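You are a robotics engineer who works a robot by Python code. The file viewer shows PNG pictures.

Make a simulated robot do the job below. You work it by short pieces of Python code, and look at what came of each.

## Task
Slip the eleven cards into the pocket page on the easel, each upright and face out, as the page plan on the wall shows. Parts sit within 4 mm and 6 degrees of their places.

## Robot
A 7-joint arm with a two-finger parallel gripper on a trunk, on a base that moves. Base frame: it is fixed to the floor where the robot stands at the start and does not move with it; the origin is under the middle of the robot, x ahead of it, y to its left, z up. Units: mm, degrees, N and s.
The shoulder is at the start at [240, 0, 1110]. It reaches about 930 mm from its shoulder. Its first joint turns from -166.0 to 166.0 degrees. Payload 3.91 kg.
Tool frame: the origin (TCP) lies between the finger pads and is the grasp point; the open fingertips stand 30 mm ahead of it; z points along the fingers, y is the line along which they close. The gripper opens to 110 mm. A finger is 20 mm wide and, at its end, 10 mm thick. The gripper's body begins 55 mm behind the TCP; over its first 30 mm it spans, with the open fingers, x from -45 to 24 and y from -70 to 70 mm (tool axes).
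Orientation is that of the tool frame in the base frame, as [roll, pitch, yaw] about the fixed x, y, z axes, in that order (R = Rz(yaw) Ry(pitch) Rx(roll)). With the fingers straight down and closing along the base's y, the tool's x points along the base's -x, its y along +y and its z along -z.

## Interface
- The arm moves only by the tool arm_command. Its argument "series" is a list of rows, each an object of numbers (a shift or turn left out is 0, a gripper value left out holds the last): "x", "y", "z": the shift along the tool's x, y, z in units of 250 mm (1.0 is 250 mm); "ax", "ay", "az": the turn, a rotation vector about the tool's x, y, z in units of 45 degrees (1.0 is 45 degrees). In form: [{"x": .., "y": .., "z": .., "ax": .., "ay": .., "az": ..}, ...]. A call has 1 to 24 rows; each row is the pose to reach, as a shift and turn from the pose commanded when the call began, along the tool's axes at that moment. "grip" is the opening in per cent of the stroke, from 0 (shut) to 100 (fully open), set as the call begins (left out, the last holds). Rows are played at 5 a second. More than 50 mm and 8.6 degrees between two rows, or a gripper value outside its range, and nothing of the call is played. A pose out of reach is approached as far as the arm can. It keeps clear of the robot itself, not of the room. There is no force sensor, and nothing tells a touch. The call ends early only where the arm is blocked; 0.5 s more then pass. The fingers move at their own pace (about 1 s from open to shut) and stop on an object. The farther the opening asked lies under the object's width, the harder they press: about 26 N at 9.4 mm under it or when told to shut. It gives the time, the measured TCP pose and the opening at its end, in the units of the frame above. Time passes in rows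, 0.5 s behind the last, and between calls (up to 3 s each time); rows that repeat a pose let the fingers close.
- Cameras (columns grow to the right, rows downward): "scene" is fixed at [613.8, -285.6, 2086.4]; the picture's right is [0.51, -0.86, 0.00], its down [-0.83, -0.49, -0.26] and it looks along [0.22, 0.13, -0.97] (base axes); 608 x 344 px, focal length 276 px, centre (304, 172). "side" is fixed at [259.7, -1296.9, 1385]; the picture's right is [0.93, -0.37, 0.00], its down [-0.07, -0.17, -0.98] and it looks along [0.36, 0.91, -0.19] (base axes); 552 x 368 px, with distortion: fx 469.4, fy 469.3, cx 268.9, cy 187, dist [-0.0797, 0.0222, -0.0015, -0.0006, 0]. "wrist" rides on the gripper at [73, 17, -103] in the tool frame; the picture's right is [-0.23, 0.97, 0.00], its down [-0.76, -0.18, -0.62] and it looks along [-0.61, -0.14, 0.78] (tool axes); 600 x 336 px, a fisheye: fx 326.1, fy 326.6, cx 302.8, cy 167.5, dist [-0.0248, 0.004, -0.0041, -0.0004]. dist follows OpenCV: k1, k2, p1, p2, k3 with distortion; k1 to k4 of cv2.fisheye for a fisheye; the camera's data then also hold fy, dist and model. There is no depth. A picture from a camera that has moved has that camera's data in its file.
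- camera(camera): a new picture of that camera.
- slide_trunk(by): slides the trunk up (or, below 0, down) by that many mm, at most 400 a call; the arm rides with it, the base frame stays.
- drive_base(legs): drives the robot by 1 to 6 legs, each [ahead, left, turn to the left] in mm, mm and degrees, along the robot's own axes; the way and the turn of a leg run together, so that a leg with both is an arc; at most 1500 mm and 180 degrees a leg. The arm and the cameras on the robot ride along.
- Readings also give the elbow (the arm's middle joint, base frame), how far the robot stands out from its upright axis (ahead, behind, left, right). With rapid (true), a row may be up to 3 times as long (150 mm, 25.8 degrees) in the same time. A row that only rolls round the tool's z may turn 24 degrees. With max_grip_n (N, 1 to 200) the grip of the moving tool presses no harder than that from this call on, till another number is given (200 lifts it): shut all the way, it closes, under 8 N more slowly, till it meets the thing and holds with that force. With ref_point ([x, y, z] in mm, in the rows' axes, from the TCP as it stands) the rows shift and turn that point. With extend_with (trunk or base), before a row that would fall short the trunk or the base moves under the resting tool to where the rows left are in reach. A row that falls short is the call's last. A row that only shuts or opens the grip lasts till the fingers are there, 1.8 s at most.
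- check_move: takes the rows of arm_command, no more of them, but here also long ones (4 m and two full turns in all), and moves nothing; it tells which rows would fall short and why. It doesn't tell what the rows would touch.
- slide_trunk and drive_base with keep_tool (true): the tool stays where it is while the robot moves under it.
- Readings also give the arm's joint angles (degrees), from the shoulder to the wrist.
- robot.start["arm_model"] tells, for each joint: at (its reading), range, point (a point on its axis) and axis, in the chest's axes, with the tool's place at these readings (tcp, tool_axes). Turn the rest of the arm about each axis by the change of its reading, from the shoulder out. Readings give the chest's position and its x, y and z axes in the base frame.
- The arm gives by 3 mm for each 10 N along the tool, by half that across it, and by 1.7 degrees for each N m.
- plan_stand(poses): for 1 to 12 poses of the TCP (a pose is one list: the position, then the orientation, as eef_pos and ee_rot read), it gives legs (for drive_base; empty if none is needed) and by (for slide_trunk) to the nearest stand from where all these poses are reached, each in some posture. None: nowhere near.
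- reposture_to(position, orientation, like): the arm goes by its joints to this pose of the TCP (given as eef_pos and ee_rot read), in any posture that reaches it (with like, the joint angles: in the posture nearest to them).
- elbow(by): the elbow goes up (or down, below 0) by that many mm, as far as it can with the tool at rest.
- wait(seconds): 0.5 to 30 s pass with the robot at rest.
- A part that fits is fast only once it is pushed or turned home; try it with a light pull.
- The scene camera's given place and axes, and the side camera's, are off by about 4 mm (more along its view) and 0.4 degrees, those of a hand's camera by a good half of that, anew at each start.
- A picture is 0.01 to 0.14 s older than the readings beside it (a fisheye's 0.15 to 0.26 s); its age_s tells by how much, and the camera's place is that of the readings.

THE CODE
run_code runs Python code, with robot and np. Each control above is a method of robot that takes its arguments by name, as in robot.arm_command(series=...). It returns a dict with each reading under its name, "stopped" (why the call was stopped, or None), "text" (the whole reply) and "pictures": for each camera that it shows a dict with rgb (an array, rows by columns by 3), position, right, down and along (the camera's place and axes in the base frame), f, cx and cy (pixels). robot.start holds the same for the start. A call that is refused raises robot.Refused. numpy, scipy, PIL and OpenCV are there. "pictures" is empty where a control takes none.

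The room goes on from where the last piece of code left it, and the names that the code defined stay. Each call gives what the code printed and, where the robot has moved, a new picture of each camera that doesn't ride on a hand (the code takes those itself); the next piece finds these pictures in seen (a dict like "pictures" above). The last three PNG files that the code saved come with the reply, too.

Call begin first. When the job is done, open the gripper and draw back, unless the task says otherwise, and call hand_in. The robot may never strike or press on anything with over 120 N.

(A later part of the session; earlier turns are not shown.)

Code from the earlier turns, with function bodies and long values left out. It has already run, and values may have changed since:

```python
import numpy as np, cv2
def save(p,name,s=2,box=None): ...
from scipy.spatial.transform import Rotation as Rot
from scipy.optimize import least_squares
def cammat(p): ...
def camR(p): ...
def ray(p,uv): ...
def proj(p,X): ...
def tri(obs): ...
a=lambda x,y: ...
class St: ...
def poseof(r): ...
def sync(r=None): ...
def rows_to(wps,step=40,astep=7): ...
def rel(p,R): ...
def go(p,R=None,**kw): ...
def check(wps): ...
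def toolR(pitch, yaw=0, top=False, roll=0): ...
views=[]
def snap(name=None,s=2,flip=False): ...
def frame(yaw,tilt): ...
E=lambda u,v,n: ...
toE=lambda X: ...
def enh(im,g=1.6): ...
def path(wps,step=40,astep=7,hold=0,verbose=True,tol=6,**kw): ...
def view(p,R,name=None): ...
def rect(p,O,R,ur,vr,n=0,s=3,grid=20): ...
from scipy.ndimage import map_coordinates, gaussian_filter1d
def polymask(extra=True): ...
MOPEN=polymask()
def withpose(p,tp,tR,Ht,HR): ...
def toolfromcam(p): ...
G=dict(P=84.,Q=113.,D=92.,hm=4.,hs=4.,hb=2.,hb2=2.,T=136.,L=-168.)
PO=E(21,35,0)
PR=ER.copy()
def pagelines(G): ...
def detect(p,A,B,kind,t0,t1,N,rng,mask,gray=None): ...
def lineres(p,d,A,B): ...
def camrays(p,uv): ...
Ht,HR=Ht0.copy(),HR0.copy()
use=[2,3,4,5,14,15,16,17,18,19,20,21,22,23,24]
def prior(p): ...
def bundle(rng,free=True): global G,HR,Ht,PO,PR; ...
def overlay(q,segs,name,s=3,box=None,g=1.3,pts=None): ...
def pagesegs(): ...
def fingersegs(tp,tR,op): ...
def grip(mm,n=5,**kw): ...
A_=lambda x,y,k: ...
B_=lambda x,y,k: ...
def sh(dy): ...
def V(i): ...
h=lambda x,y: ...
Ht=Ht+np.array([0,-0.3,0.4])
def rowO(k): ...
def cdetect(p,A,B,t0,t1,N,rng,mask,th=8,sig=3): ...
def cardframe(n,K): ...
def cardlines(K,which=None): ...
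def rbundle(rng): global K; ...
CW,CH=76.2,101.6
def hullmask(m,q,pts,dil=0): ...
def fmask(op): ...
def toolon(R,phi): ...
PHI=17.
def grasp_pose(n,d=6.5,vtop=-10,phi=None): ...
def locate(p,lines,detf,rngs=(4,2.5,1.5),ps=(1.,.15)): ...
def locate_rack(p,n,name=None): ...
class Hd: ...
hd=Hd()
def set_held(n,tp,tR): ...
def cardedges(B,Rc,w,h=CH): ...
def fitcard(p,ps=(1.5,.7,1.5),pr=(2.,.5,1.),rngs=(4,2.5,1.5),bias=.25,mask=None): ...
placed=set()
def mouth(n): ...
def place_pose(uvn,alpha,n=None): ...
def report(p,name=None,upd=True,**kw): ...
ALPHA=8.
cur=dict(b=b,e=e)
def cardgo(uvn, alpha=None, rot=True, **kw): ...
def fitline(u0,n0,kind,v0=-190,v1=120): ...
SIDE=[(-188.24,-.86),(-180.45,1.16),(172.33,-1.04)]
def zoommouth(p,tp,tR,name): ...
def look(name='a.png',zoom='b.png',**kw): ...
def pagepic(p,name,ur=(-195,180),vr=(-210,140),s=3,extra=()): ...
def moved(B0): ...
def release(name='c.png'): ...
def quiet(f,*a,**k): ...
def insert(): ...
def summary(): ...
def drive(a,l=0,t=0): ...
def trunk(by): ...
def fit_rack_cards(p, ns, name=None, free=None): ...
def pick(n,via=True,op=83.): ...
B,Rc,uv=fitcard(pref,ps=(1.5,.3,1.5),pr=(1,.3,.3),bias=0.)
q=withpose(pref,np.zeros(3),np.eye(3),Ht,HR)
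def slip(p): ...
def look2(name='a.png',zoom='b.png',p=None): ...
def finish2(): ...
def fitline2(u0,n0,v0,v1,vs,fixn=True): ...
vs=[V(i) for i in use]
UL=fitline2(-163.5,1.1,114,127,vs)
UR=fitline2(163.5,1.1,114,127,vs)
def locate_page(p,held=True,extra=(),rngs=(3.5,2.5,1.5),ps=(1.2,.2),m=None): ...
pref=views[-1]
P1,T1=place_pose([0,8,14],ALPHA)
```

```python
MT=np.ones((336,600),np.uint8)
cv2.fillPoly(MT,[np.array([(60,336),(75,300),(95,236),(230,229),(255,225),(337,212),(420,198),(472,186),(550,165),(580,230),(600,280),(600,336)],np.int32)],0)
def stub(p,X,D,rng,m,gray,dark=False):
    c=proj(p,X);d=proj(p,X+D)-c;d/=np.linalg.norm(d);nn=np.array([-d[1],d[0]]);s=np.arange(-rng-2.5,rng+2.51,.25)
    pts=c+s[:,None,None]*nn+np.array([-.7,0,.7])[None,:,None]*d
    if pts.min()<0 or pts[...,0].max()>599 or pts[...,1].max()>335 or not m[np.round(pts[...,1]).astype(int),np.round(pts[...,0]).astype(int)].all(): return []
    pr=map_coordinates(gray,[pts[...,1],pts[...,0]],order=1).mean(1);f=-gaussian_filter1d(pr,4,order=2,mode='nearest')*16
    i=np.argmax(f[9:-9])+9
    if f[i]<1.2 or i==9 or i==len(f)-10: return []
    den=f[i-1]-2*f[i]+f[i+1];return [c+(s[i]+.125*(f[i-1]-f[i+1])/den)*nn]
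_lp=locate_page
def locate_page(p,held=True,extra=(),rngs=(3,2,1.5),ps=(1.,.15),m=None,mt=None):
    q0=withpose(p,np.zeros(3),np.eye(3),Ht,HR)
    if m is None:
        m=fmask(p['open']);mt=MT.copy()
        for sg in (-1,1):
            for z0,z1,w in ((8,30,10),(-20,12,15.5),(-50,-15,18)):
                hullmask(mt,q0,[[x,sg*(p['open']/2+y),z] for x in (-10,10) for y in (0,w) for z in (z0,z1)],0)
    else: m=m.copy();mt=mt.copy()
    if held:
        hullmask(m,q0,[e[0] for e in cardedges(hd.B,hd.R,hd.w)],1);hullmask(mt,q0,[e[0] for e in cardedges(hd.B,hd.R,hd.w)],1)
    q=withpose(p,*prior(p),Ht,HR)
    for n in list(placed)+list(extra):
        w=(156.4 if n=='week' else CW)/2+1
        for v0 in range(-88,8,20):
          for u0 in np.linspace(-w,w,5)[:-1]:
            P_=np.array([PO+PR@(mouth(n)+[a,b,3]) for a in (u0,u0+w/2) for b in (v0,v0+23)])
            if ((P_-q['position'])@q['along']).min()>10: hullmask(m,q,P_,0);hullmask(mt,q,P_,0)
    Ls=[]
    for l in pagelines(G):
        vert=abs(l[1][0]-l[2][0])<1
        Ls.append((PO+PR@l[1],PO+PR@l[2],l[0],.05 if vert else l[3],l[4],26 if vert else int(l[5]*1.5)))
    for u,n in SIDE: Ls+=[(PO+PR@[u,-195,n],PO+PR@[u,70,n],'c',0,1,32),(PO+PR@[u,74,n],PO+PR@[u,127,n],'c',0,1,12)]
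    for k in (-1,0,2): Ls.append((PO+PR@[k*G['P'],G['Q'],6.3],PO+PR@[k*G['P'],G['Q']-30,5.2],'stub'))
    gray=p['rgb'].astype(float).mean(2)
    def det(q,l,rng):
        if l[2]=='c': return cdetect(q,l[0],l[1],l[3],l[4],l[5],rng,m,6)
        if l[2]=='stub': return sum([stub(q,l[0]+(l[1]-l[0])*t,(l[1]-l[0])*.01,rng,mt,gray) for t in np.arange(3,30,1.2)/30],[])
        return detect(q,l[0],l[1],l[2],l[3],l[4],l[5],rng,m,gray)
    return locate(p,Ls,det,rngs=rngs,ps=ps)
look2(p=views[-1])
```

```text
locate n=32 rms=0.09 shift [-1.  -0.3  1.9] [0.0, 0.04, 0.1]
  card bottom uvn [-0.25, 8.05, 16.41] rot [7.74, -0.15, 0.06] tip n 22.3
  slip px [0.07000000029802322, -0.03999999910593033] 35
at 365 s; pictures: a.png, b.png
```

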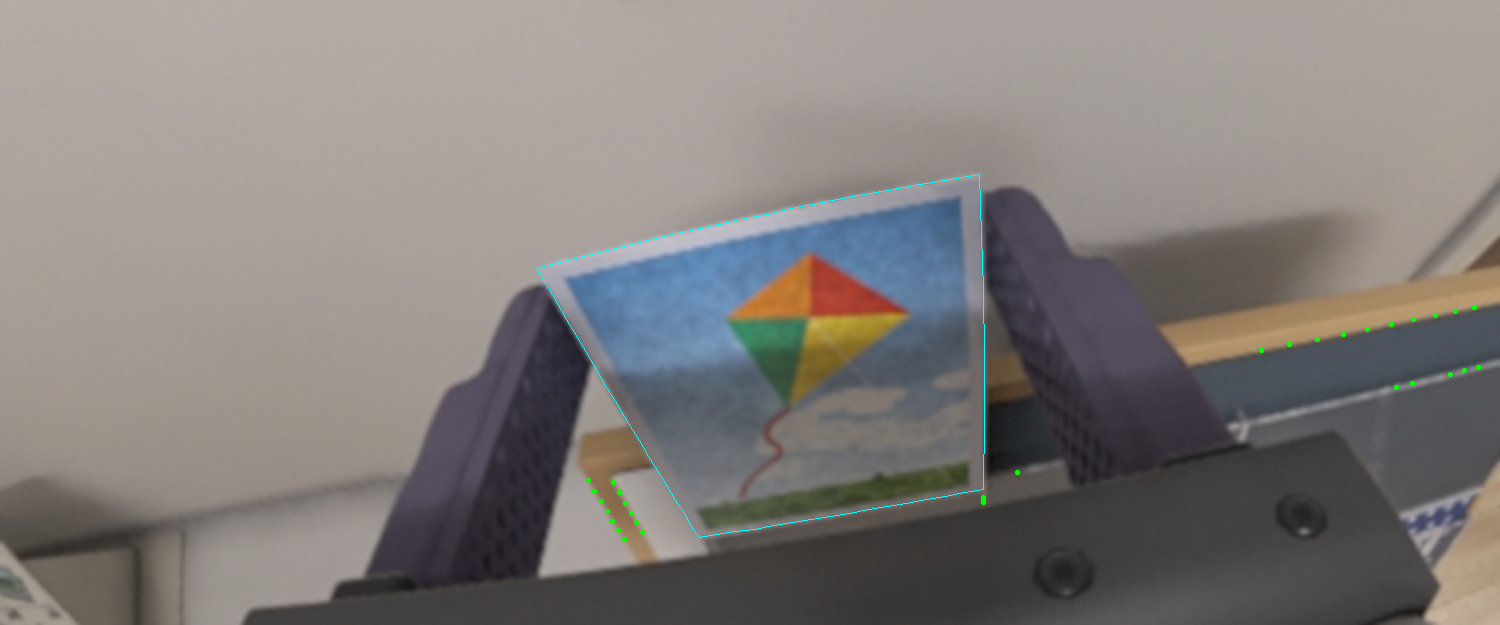

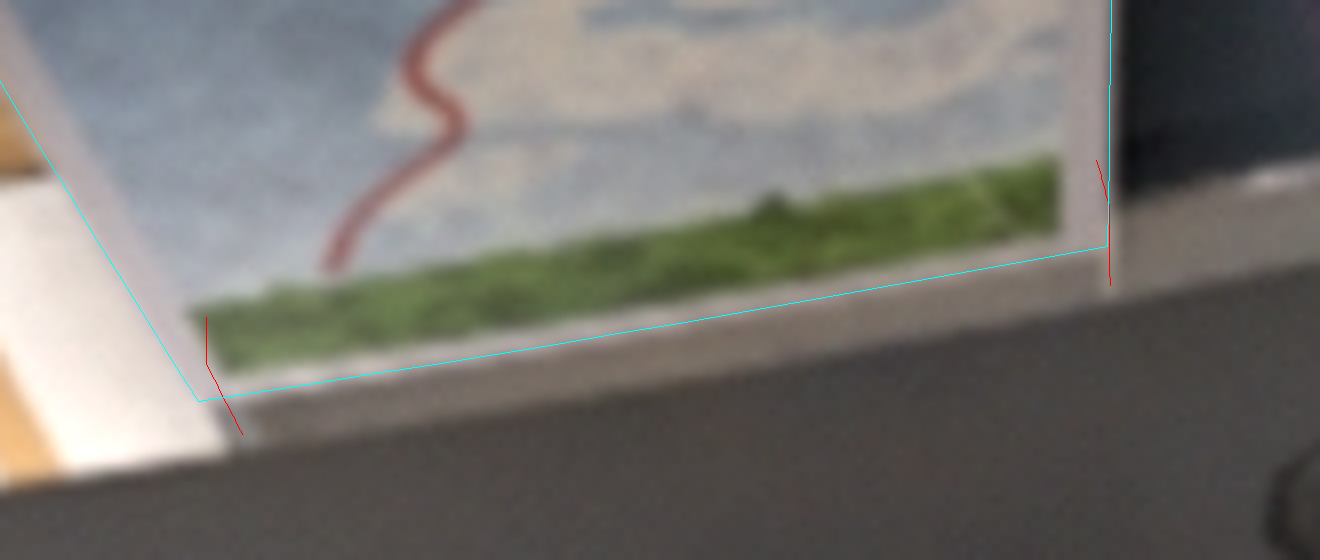

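```python
cardgo([0,-8,14],ALPHA,step=4,hold=4,verbose=False);look2('c.png',None)
cardgo([0,6,12],ALPHA,step=4,hold=1,verbose=False)
cardgo([0,5,6],ALPHA,step=3,hold=4,verbose=False);look2()
```

```text
view 152
  locate n=39 rms=0.05 shift [-0.4  0.2 -0.8] [0.07, 0.01, 0.04]
  card bottom uvn [0.61, -8.71, 12.53] rot [7.73, -0.19, -0.04] tip n 18.4
  slip px [0.07999999821186066, -0.07000000029802322] 35
view 153
  locate n=21 rms=0.06 shift [-0.7 -0.2 -0.2] [-0.0, 0.03, -0.02]
  card bottom uvn [-0.33, 5.55, 6.04] rot [8.3, -0.02, 0.07] tip n 12.9
  slip px [0.07000000029802322, -0.05000000074505806] 35
at 370 s; pictures: scene, side, c.png, a.png, b.png
```

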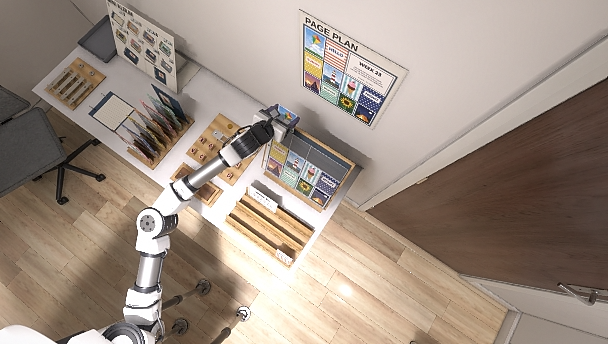

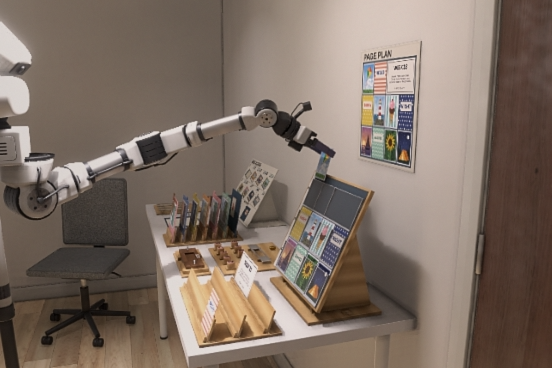

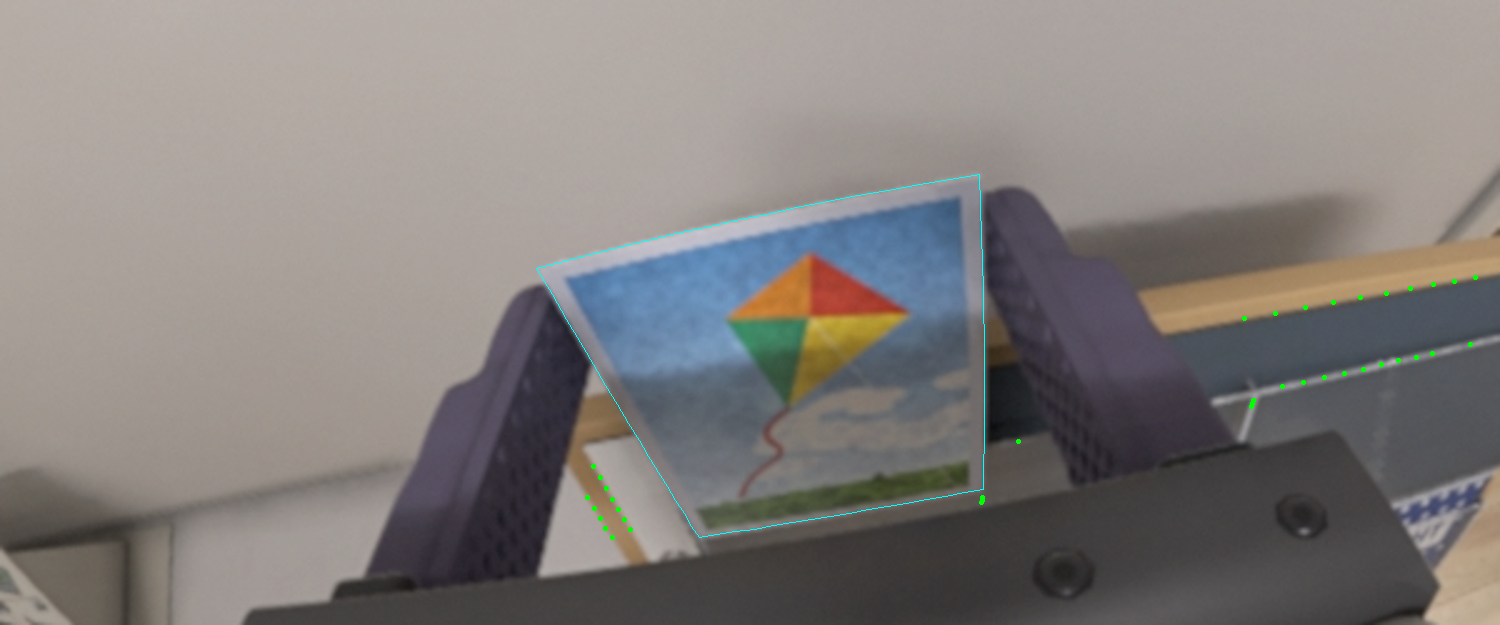

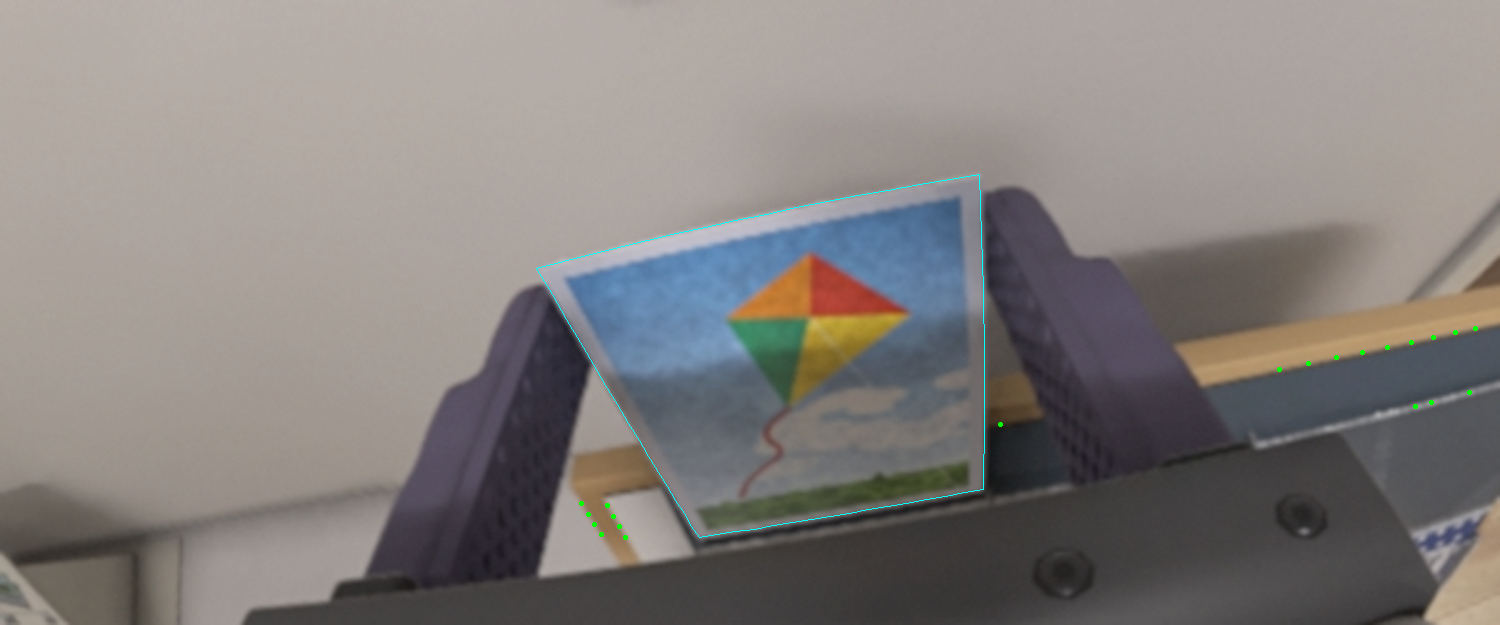

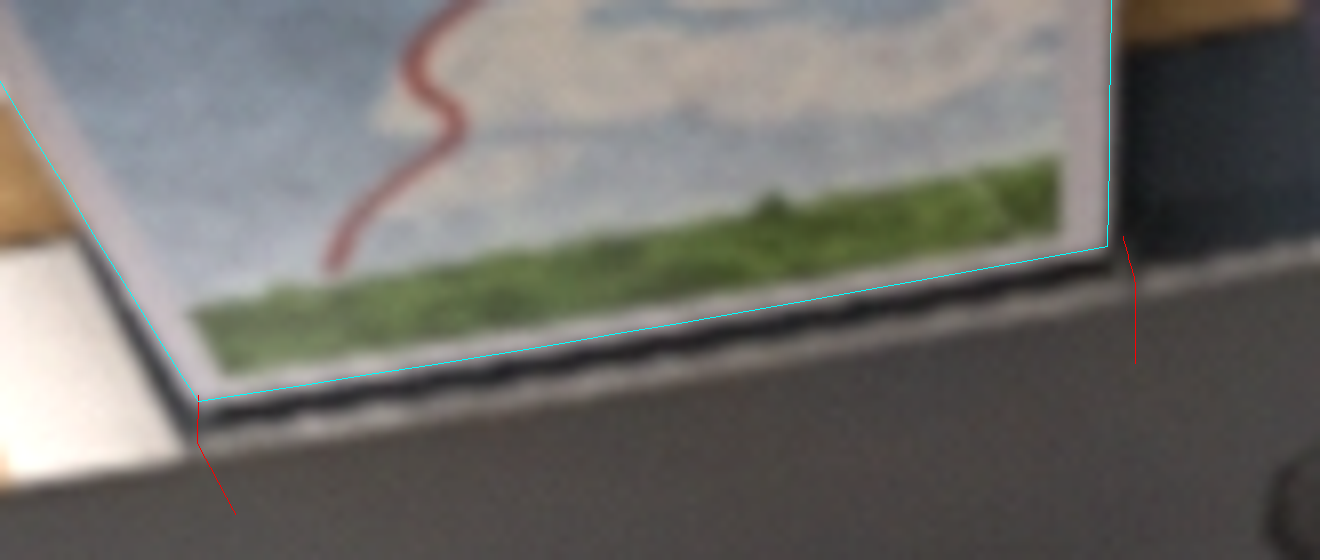

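```python
cardgo([-.3,4,2.6],None,rot=False,step=2,hold=4,verbose=False);look2(None,'c.png');b=cur['b']
assert abs(b[0]+.2)<.6 and b[2]<3.6
cardgo([-.2+(b[0]+.2)*.4,-4,2.2],rot=False,step=1.5,hold=3,verbose=False);d=look2()
```

```text
view 154
  locate n=19 rms=0.06 shift [-0.2 -0.2  0. ] [-0.02, 0.01, 0.02]
  card bottom uvn [-0.19, 3.53, 2.46] rot [8.26, 0.05, 0.02] tip n 9.2
  slip px [0.05000000074505806, -0.03999999910593033] 35
view 155
  locate n=23 rms=0.08 shift [-0.6  0.2 -1.1] [0.02, 0.02, -0.07]
  card bottom uvn [-1.01, -3.99, 1.85] rot [8.29, -0.01, 0.06] tip n 8.7
  slip px [0.11999999731779099, -0.009999999776482582] 35
at 374 s; pictures: scene, side, c.png, a.png, b.png
```

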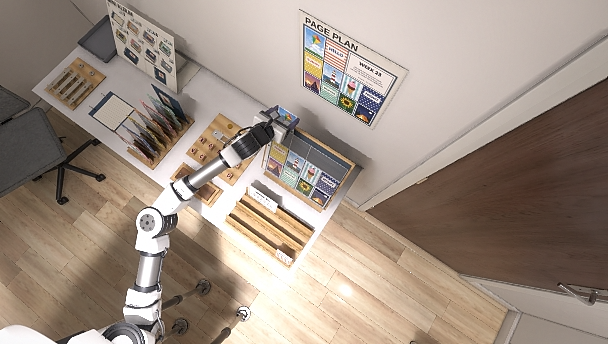

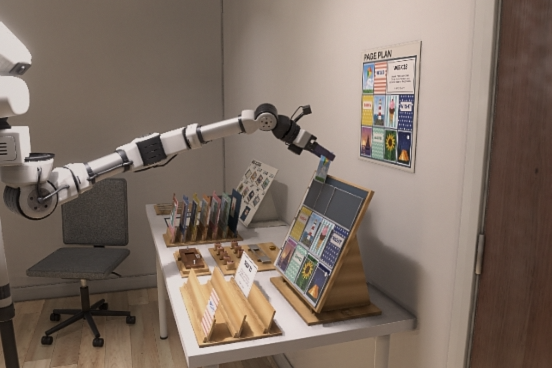

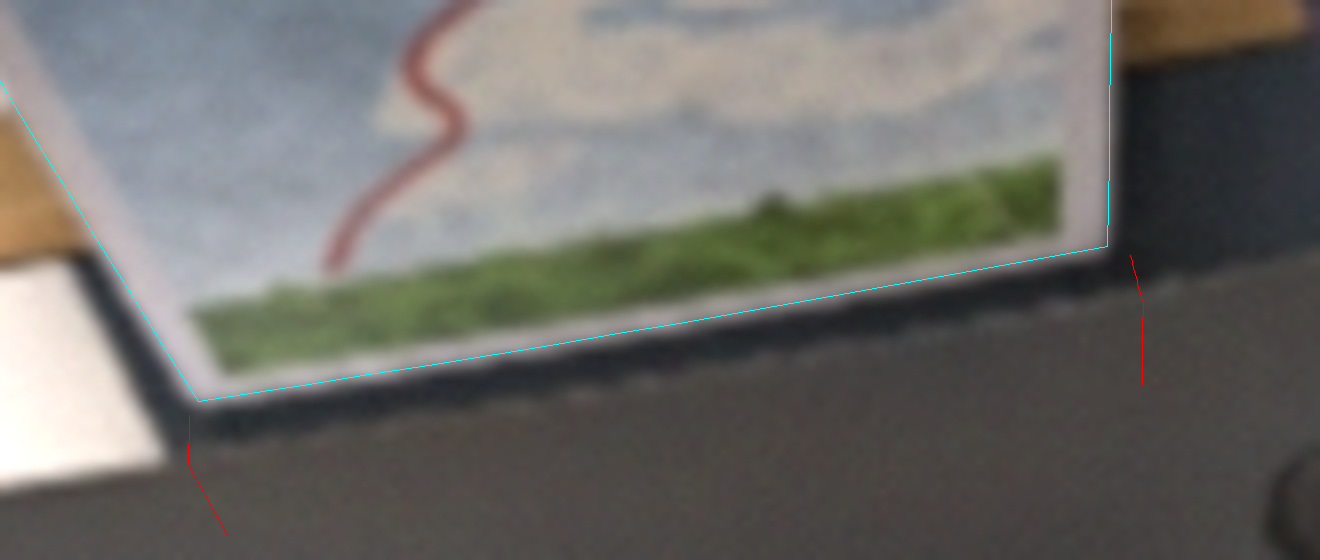

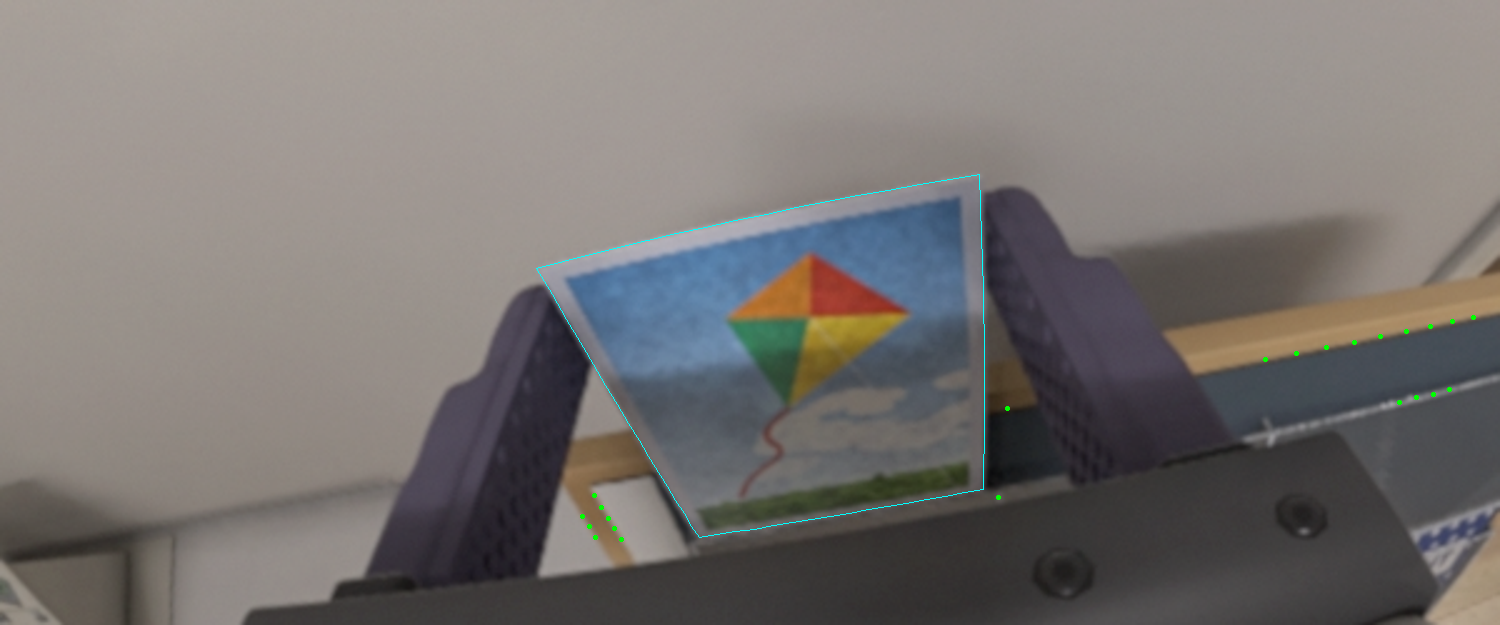

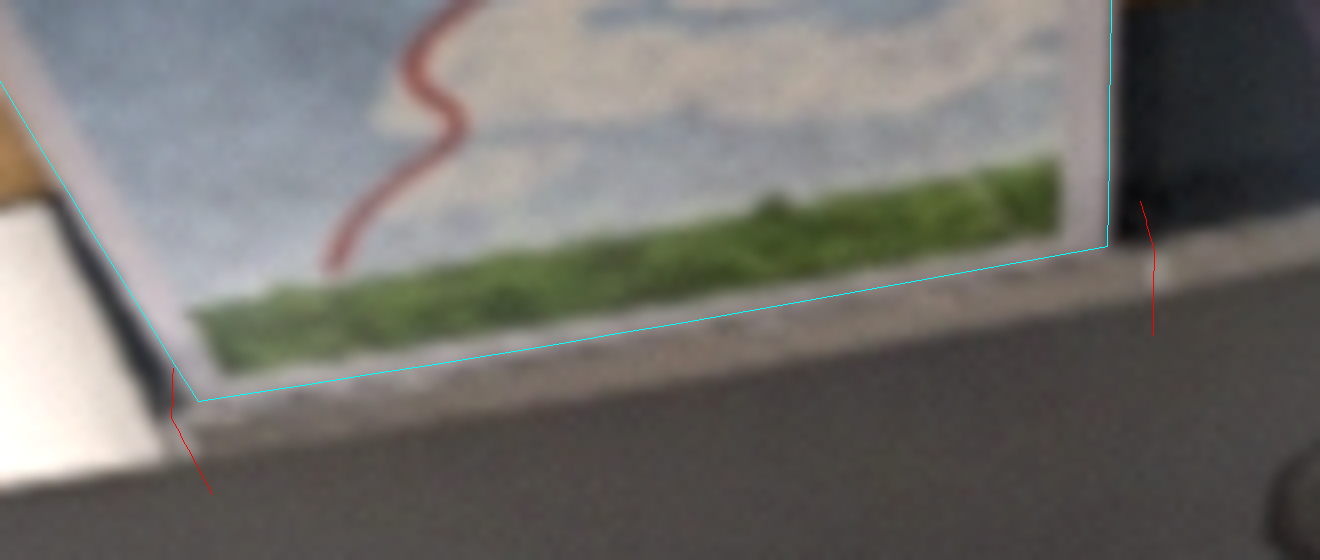

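```python
cardgo([-.2,-8,2.3],7.5,rot=False,step=1.5,hold=0,verbose=False)
cardgo([-.2,-22,2.4],6.8,rot=False,step=2.5,hold=3,verbose=False);d=look2()
```

```text
view 156
  locate n=41 rms=0.06 shift [-0.3  0.2 -0.5] [0.02, 0.01, -0.05]
  card bottom uvn [0.26, -22.09, 2.12] rot [6.86, 0.12, -0.21] tip n 6.6
  slip px [0.11999999731779099, -0.029999999329447746] 35
at 376 s; pictures: scene, side, a.png, b.png
```

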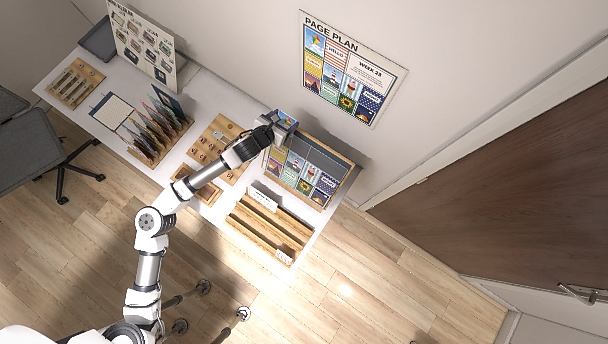

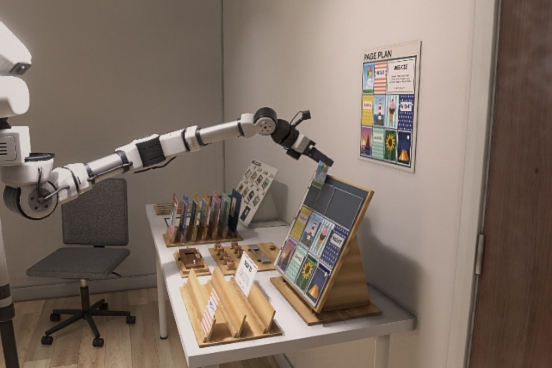

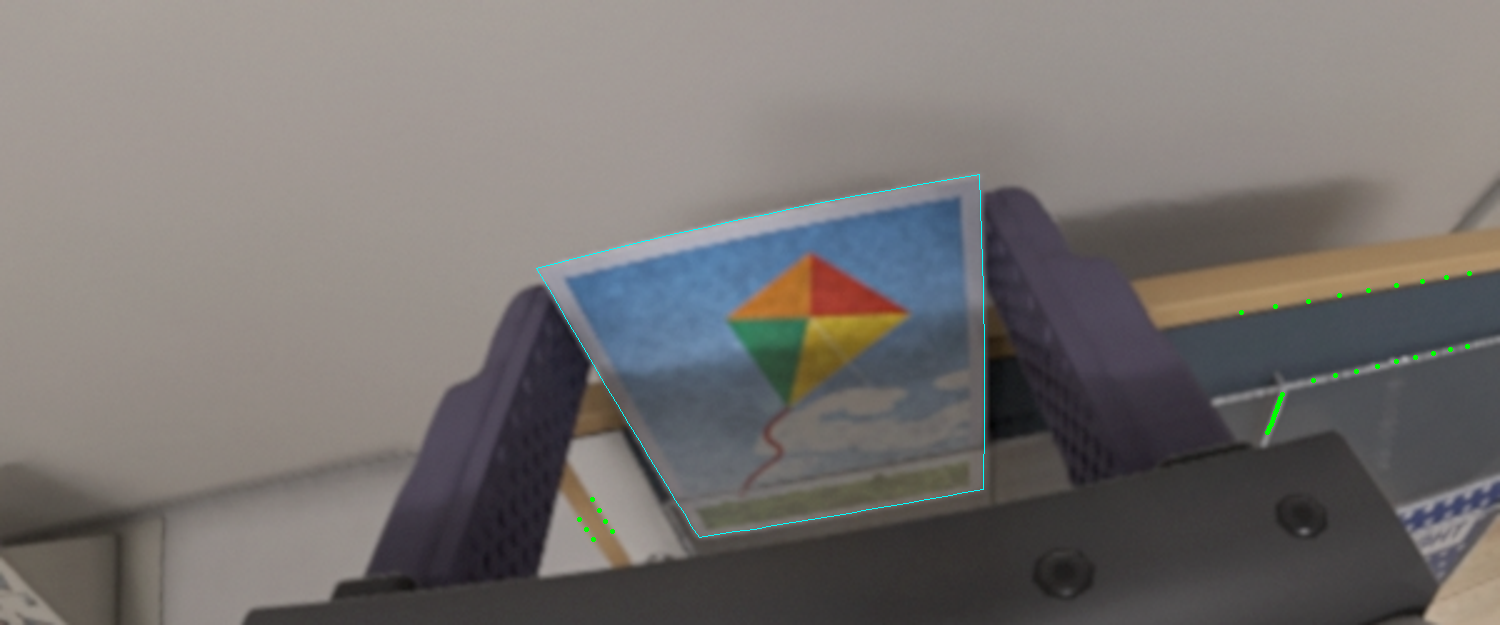

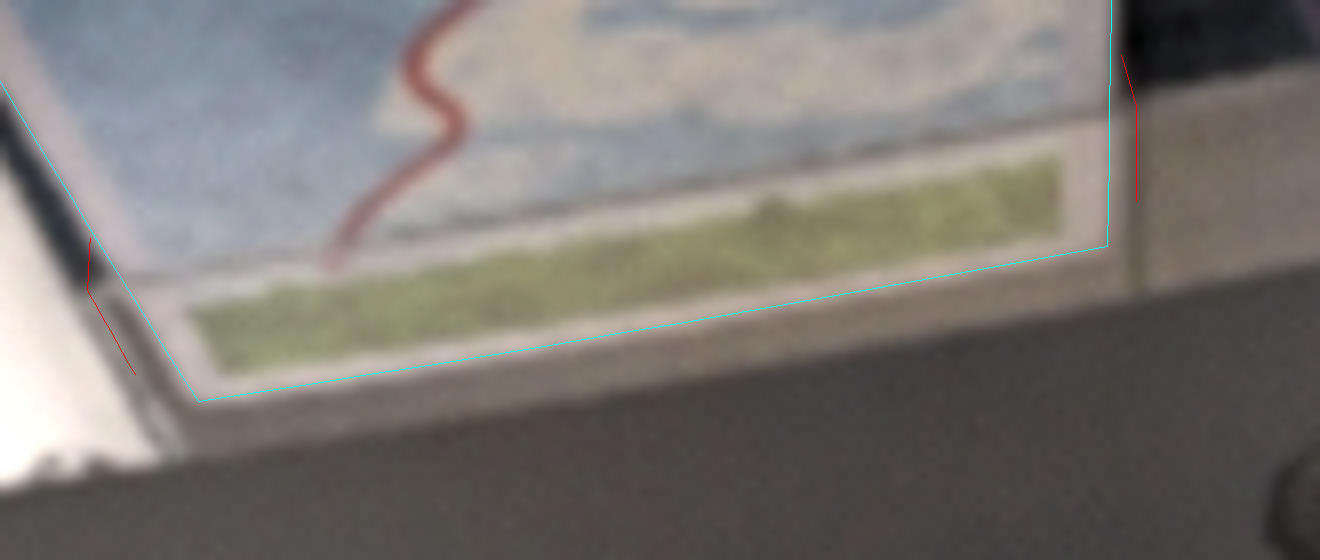

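```python
quiet(release,'d.png')
go([680,-150,1120],toolR(37,-3.9,True),verbose=False)
quiet(pick,'hello',True,86.);pref=views[-1]
P1,T1=place_pose([0,-8,14],ALPHA)
path([(P1+PR@[0,10,90],T1),(P1+PR@[0,0,30],T1)],step=25,verbose=False)
go(P1,T1,step=12,hold=4);look();slip(views[-1]);summary()
```

```text
opening 84.3 None
rms 0.0842337106214685 77 [0.03, 0.62, -0.47, -0.17, 0.15, 0.02, -0.83]
  true-goal [-0.9 -0.7 12.9]
rms 0.057773701949453075 79 [0.35, 0.72, -0.09, -0.03, 0.0, -0.02, -0.07]
  true-goal [ 0.2 -0.1 11.1]
rms 0.0703968188899598 72 [0.4, -0.0, -0.11, -0.03, -0.01, 0.04, -0.06]
  in: true-goal [-0.2 -0.3  0.4] read-cmd [-2.4 -0.9  1. ]
opening 75.7 None
  held [-79.1  -0.1  51. ] [0.53, -0.08, 0.04]
at [ 923.4  -95.3 1220.8] err [ 0.4  0.8 -1.6] rot err [-0.19, -0.26, -0.14] open 75.7 J [-21.9, 104.2, 80.0, 57.1, 115.1, 59.3, -38.0] t 400.7
view 162
  card n=[16, 16, 16, 15] rms=0.19 dx [-0.14, 0.03, 0.06, 0.15, 0.1, 0.08]
  locate n=67 rms=0.10 shift [-0.   0.1 -0. ] [0.11, -0.01, 0.08]
  card bottom uvn [-0.49, -8.78, 12.75] rot [8.45, 0.06, 0.17] tip n [19.5, 19.4, 22.7, 22.6] v 82.6 true-cmd [-0.8 -0.9 -0.5]
  slip px [0.019999999552965164, 0.07999999821186066] 25
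at 401 s; pictures: scene, side, s.png
```

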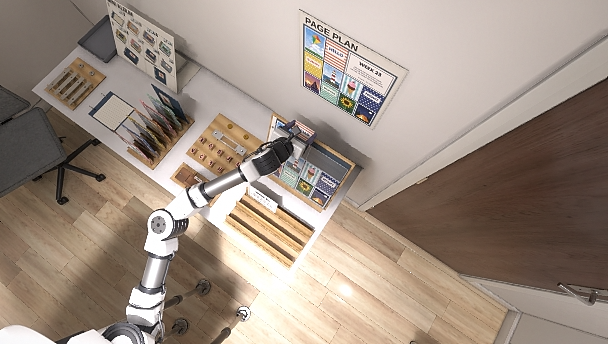

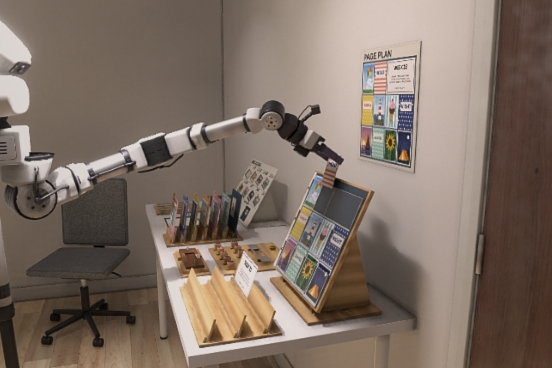

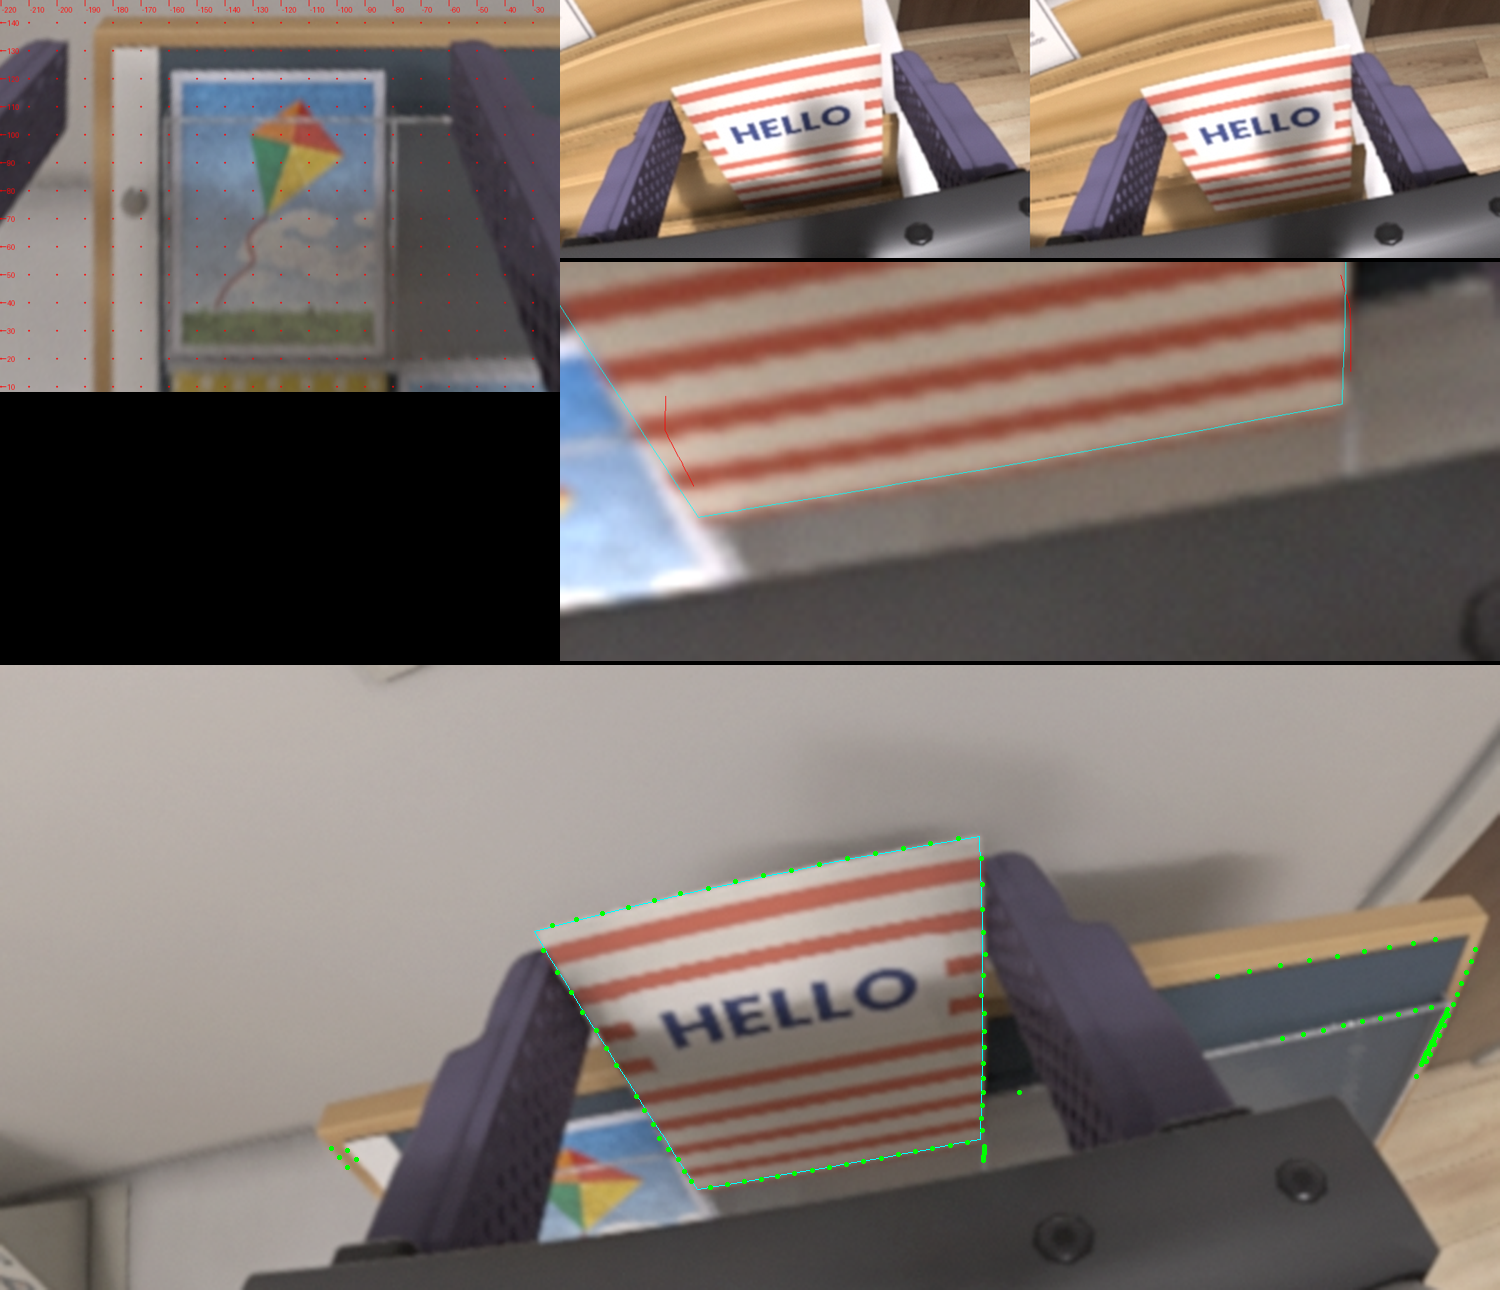

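```python
_ce=cardedges
def cardedges_h(B,Rc,w,h=CH):
    e=_ce(B,Rc,w,h);e[0]=(e[0][0]+Rc[:,1]*2.4,e[0][1]+Rc[:,1]*2.4);return e
cardedges=cardedges_h
B,Rc,uv=fitcard(views[-1],ps=(1.5,.3,1.5));cardedges=_ce
hd.B,hd.R=B,Rc;print(B)
look2(None,'c.png',p=views[-1])
cardgo([0,6,12],ALPHA,step=4,hold=1,verbose=False)
cardgo([0,5,6],ALPHA,step=3,hold=4,verbose=False);look2()
```

```text
card n=[16, 16, 16, 16] rms=0.20 dx [-0.41, -0.01, 0.42, -0.87, -0.04, 0.01]
[-80.    0.1  50.5]
  locate n=65 rms=0.10 shift [-0.1  0.1 -0. ] [0.12, -0.01, 0.08]
  card bottom uvn [-0.45, -9.44, 13.63] rot [7.58, 0.03, 0.18] tip n 19.5
  slip px [0.019999999552965164, 0.07999999821186066] 25
view 163
  locate n=49 rms=0.11 shift [-0.2 -2.4 -1.7] [0.13, -0.09, 0.0]
  card bottom uvn [1.18, 4.03, 5.56] rot [7.97, 0.22, -0.16] tip n 12.0
  slip px [0.019999999552965164, 0.09000000357627869] 25
at 404 s; pictures: scene, side, c.png, a.png, b.png
```

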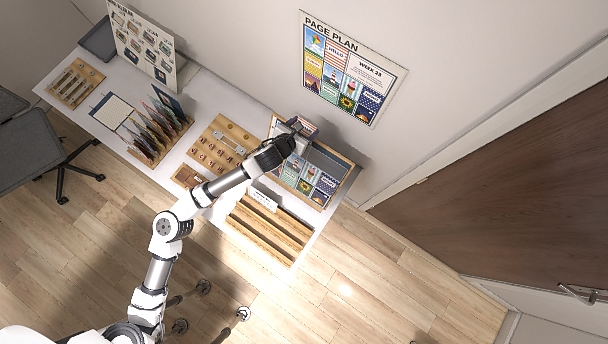

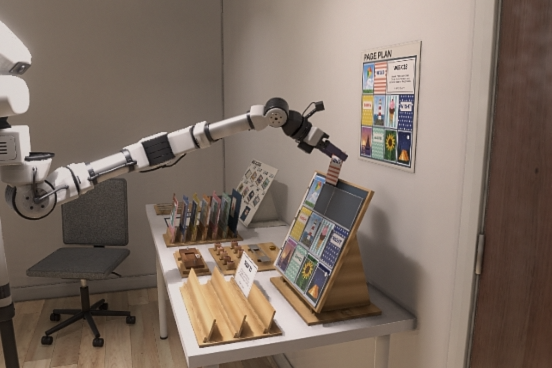

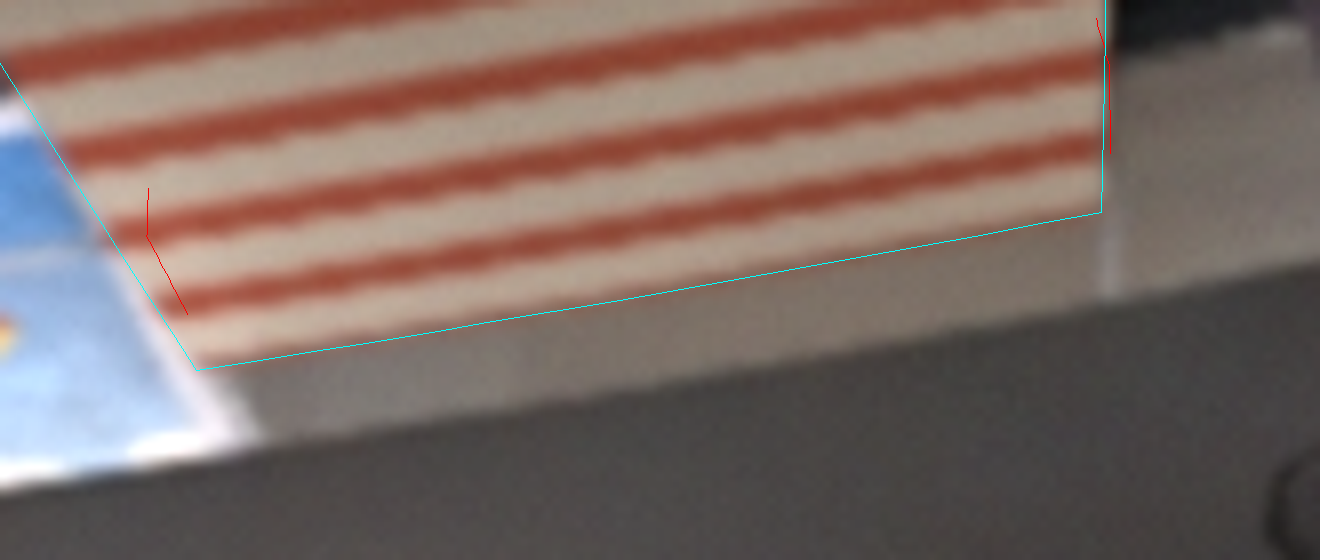

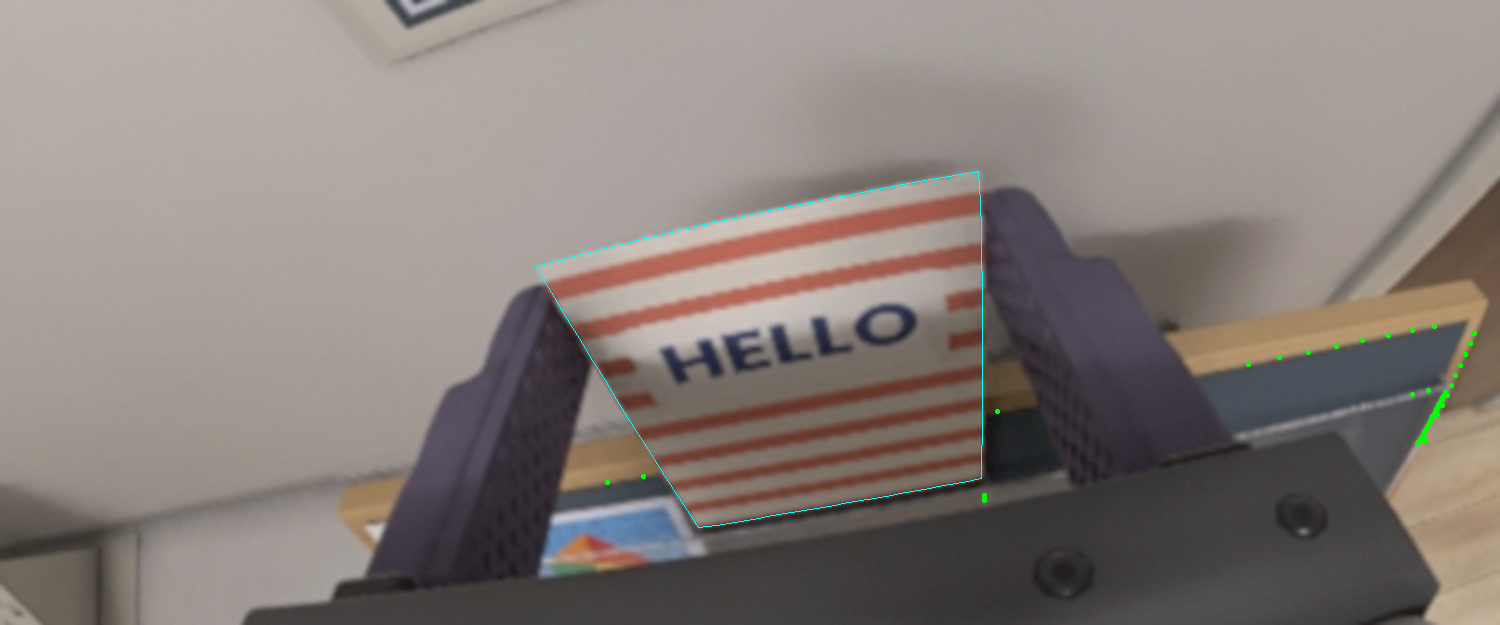

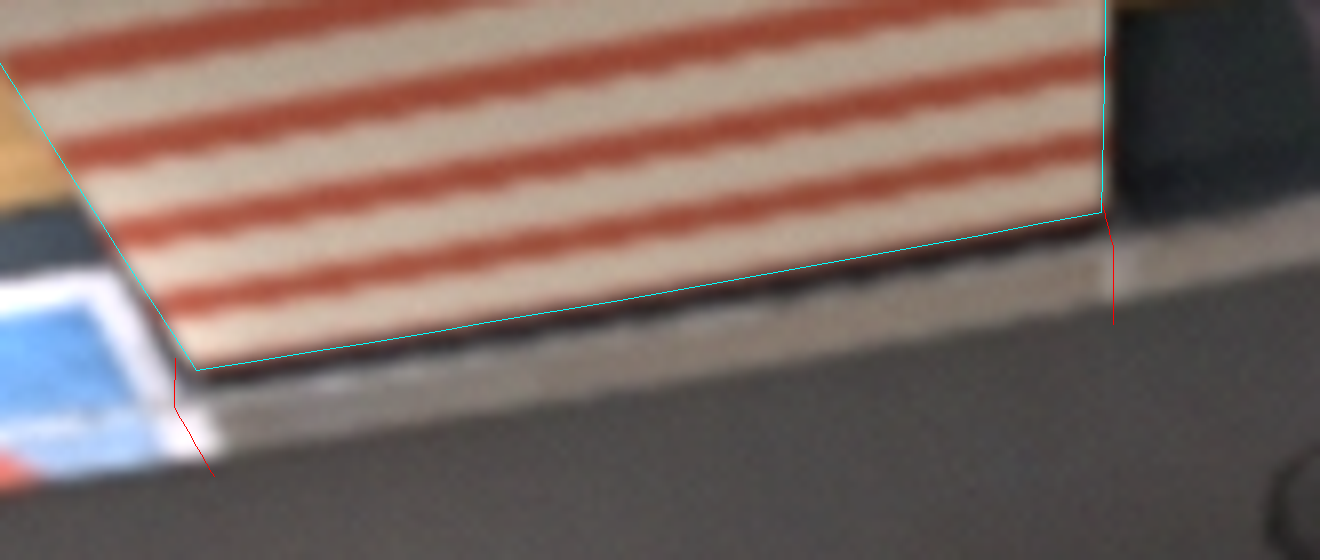

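```python
cardgo([0.1,4.5,4],None,rot=False,step=2,hold=4,verbose=False);look2(None,None)
quiet(finish2)
```

```text
view 164
  locate n=44 rms=0.12 shift [-0.   0.4 -0.2] [0.06, -0.04, -0.0]
  card bottom uvn [-0.7, 4.96, 4.22] rot [7.95, 0.13, -0.1] tip n 10.6
  slip px [0.05000000074505806, 0.09000000357627869] 25
view 165
  locate n=44 rms=0.09 shift [-0.4  0.3 -0.3] [0.06, -0.02, -0.03]
  card bottom uvn [-0.61, 4.69, 3.69] rot [7.87, 0.13, -0.06] tip n 10.0
  slip px [0.03999999910593033, 0.07999999821186066] 25
view 166
  locate n=45 rms=0.10 shift [0.6 0.1 0.1] [0.04, -0.08, 0.02]
  card bottom uvn [-0.57, 4.59, 3.19] rot [7.94, 0.12, -0.07] tip n 9.6
  slip px [0.03999999910593033, 0.09000000357627869] 25
view 167
  locate n=45 rms=0.06 shift [0.6 0.1 0.1] [0.03, -0.06, 0.03]
  card bottom uvn [-0.55, 4.59, 3.21] rot [7.92, 0.12, -0.06] tip n 9.6
  slip px [0.03999999910593033, 0.09000000357627869] 25
view 168
  locate n=44 rms=0.11 shift [-0.6  0.2 -0.1] [0.04, -0.02, -0.04]
  card bottom uvn [0.83, 3.53, 1.97] rot [7.91, 0.15, -0.1] tip n 8.3
  slip px [0.03999999910593033, 0.09000000357627869] 25
view 169
  locate n=47 rms=0.08 shift [-0.7 -0.  -0. ] [0.03, -0.0, -0.03]
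  card bottom uvn [-0.05, 4.37, 3.04] rot [7.91, 0.15, -0.12] tip n 9.4
  slip px [0.029999999329447746, 0.09000000357627869] 25
view 170
  locate n=53 rms=0.09 shift [ 0.  -1.6 -0.5] [0.33, -0.09, 0.18]
  card bottom uvn [2.46, -5.32, 2.11] rot [7.94, 0.41, -0.32] tip n 8.5
  slip px [0.029999999329447746, 0.09000000357627869] 25

Traceback (most recent call last):
  File "code59", line 3, in <module>
    quiet(finish2)
    ~~~~~^^^^^^^^^
  File "code33", line 6, in quiet
    with contextlib.redirect_stdout(buf): r=f(*a,**k)
                                            ~^^^^^^^^
  File "code51", line 8, in finish2
    assert np.linalg.norm(d)<1.2 and cur['b'][1]<-2 and cur['b'][2]<4.3 and abs(cur['b'][0])<1.2
           ^^^^^^^^^^^^^^^^^^^^^^^^^^^^^^^^^^^^^^^^^^^^^^^^^^^^^^^^^^^^^^^^^^^^^^^^^^^^^^^^^^^^^
AssertionError
at 412 s; pictures: scene, side, a.png, b.png
```

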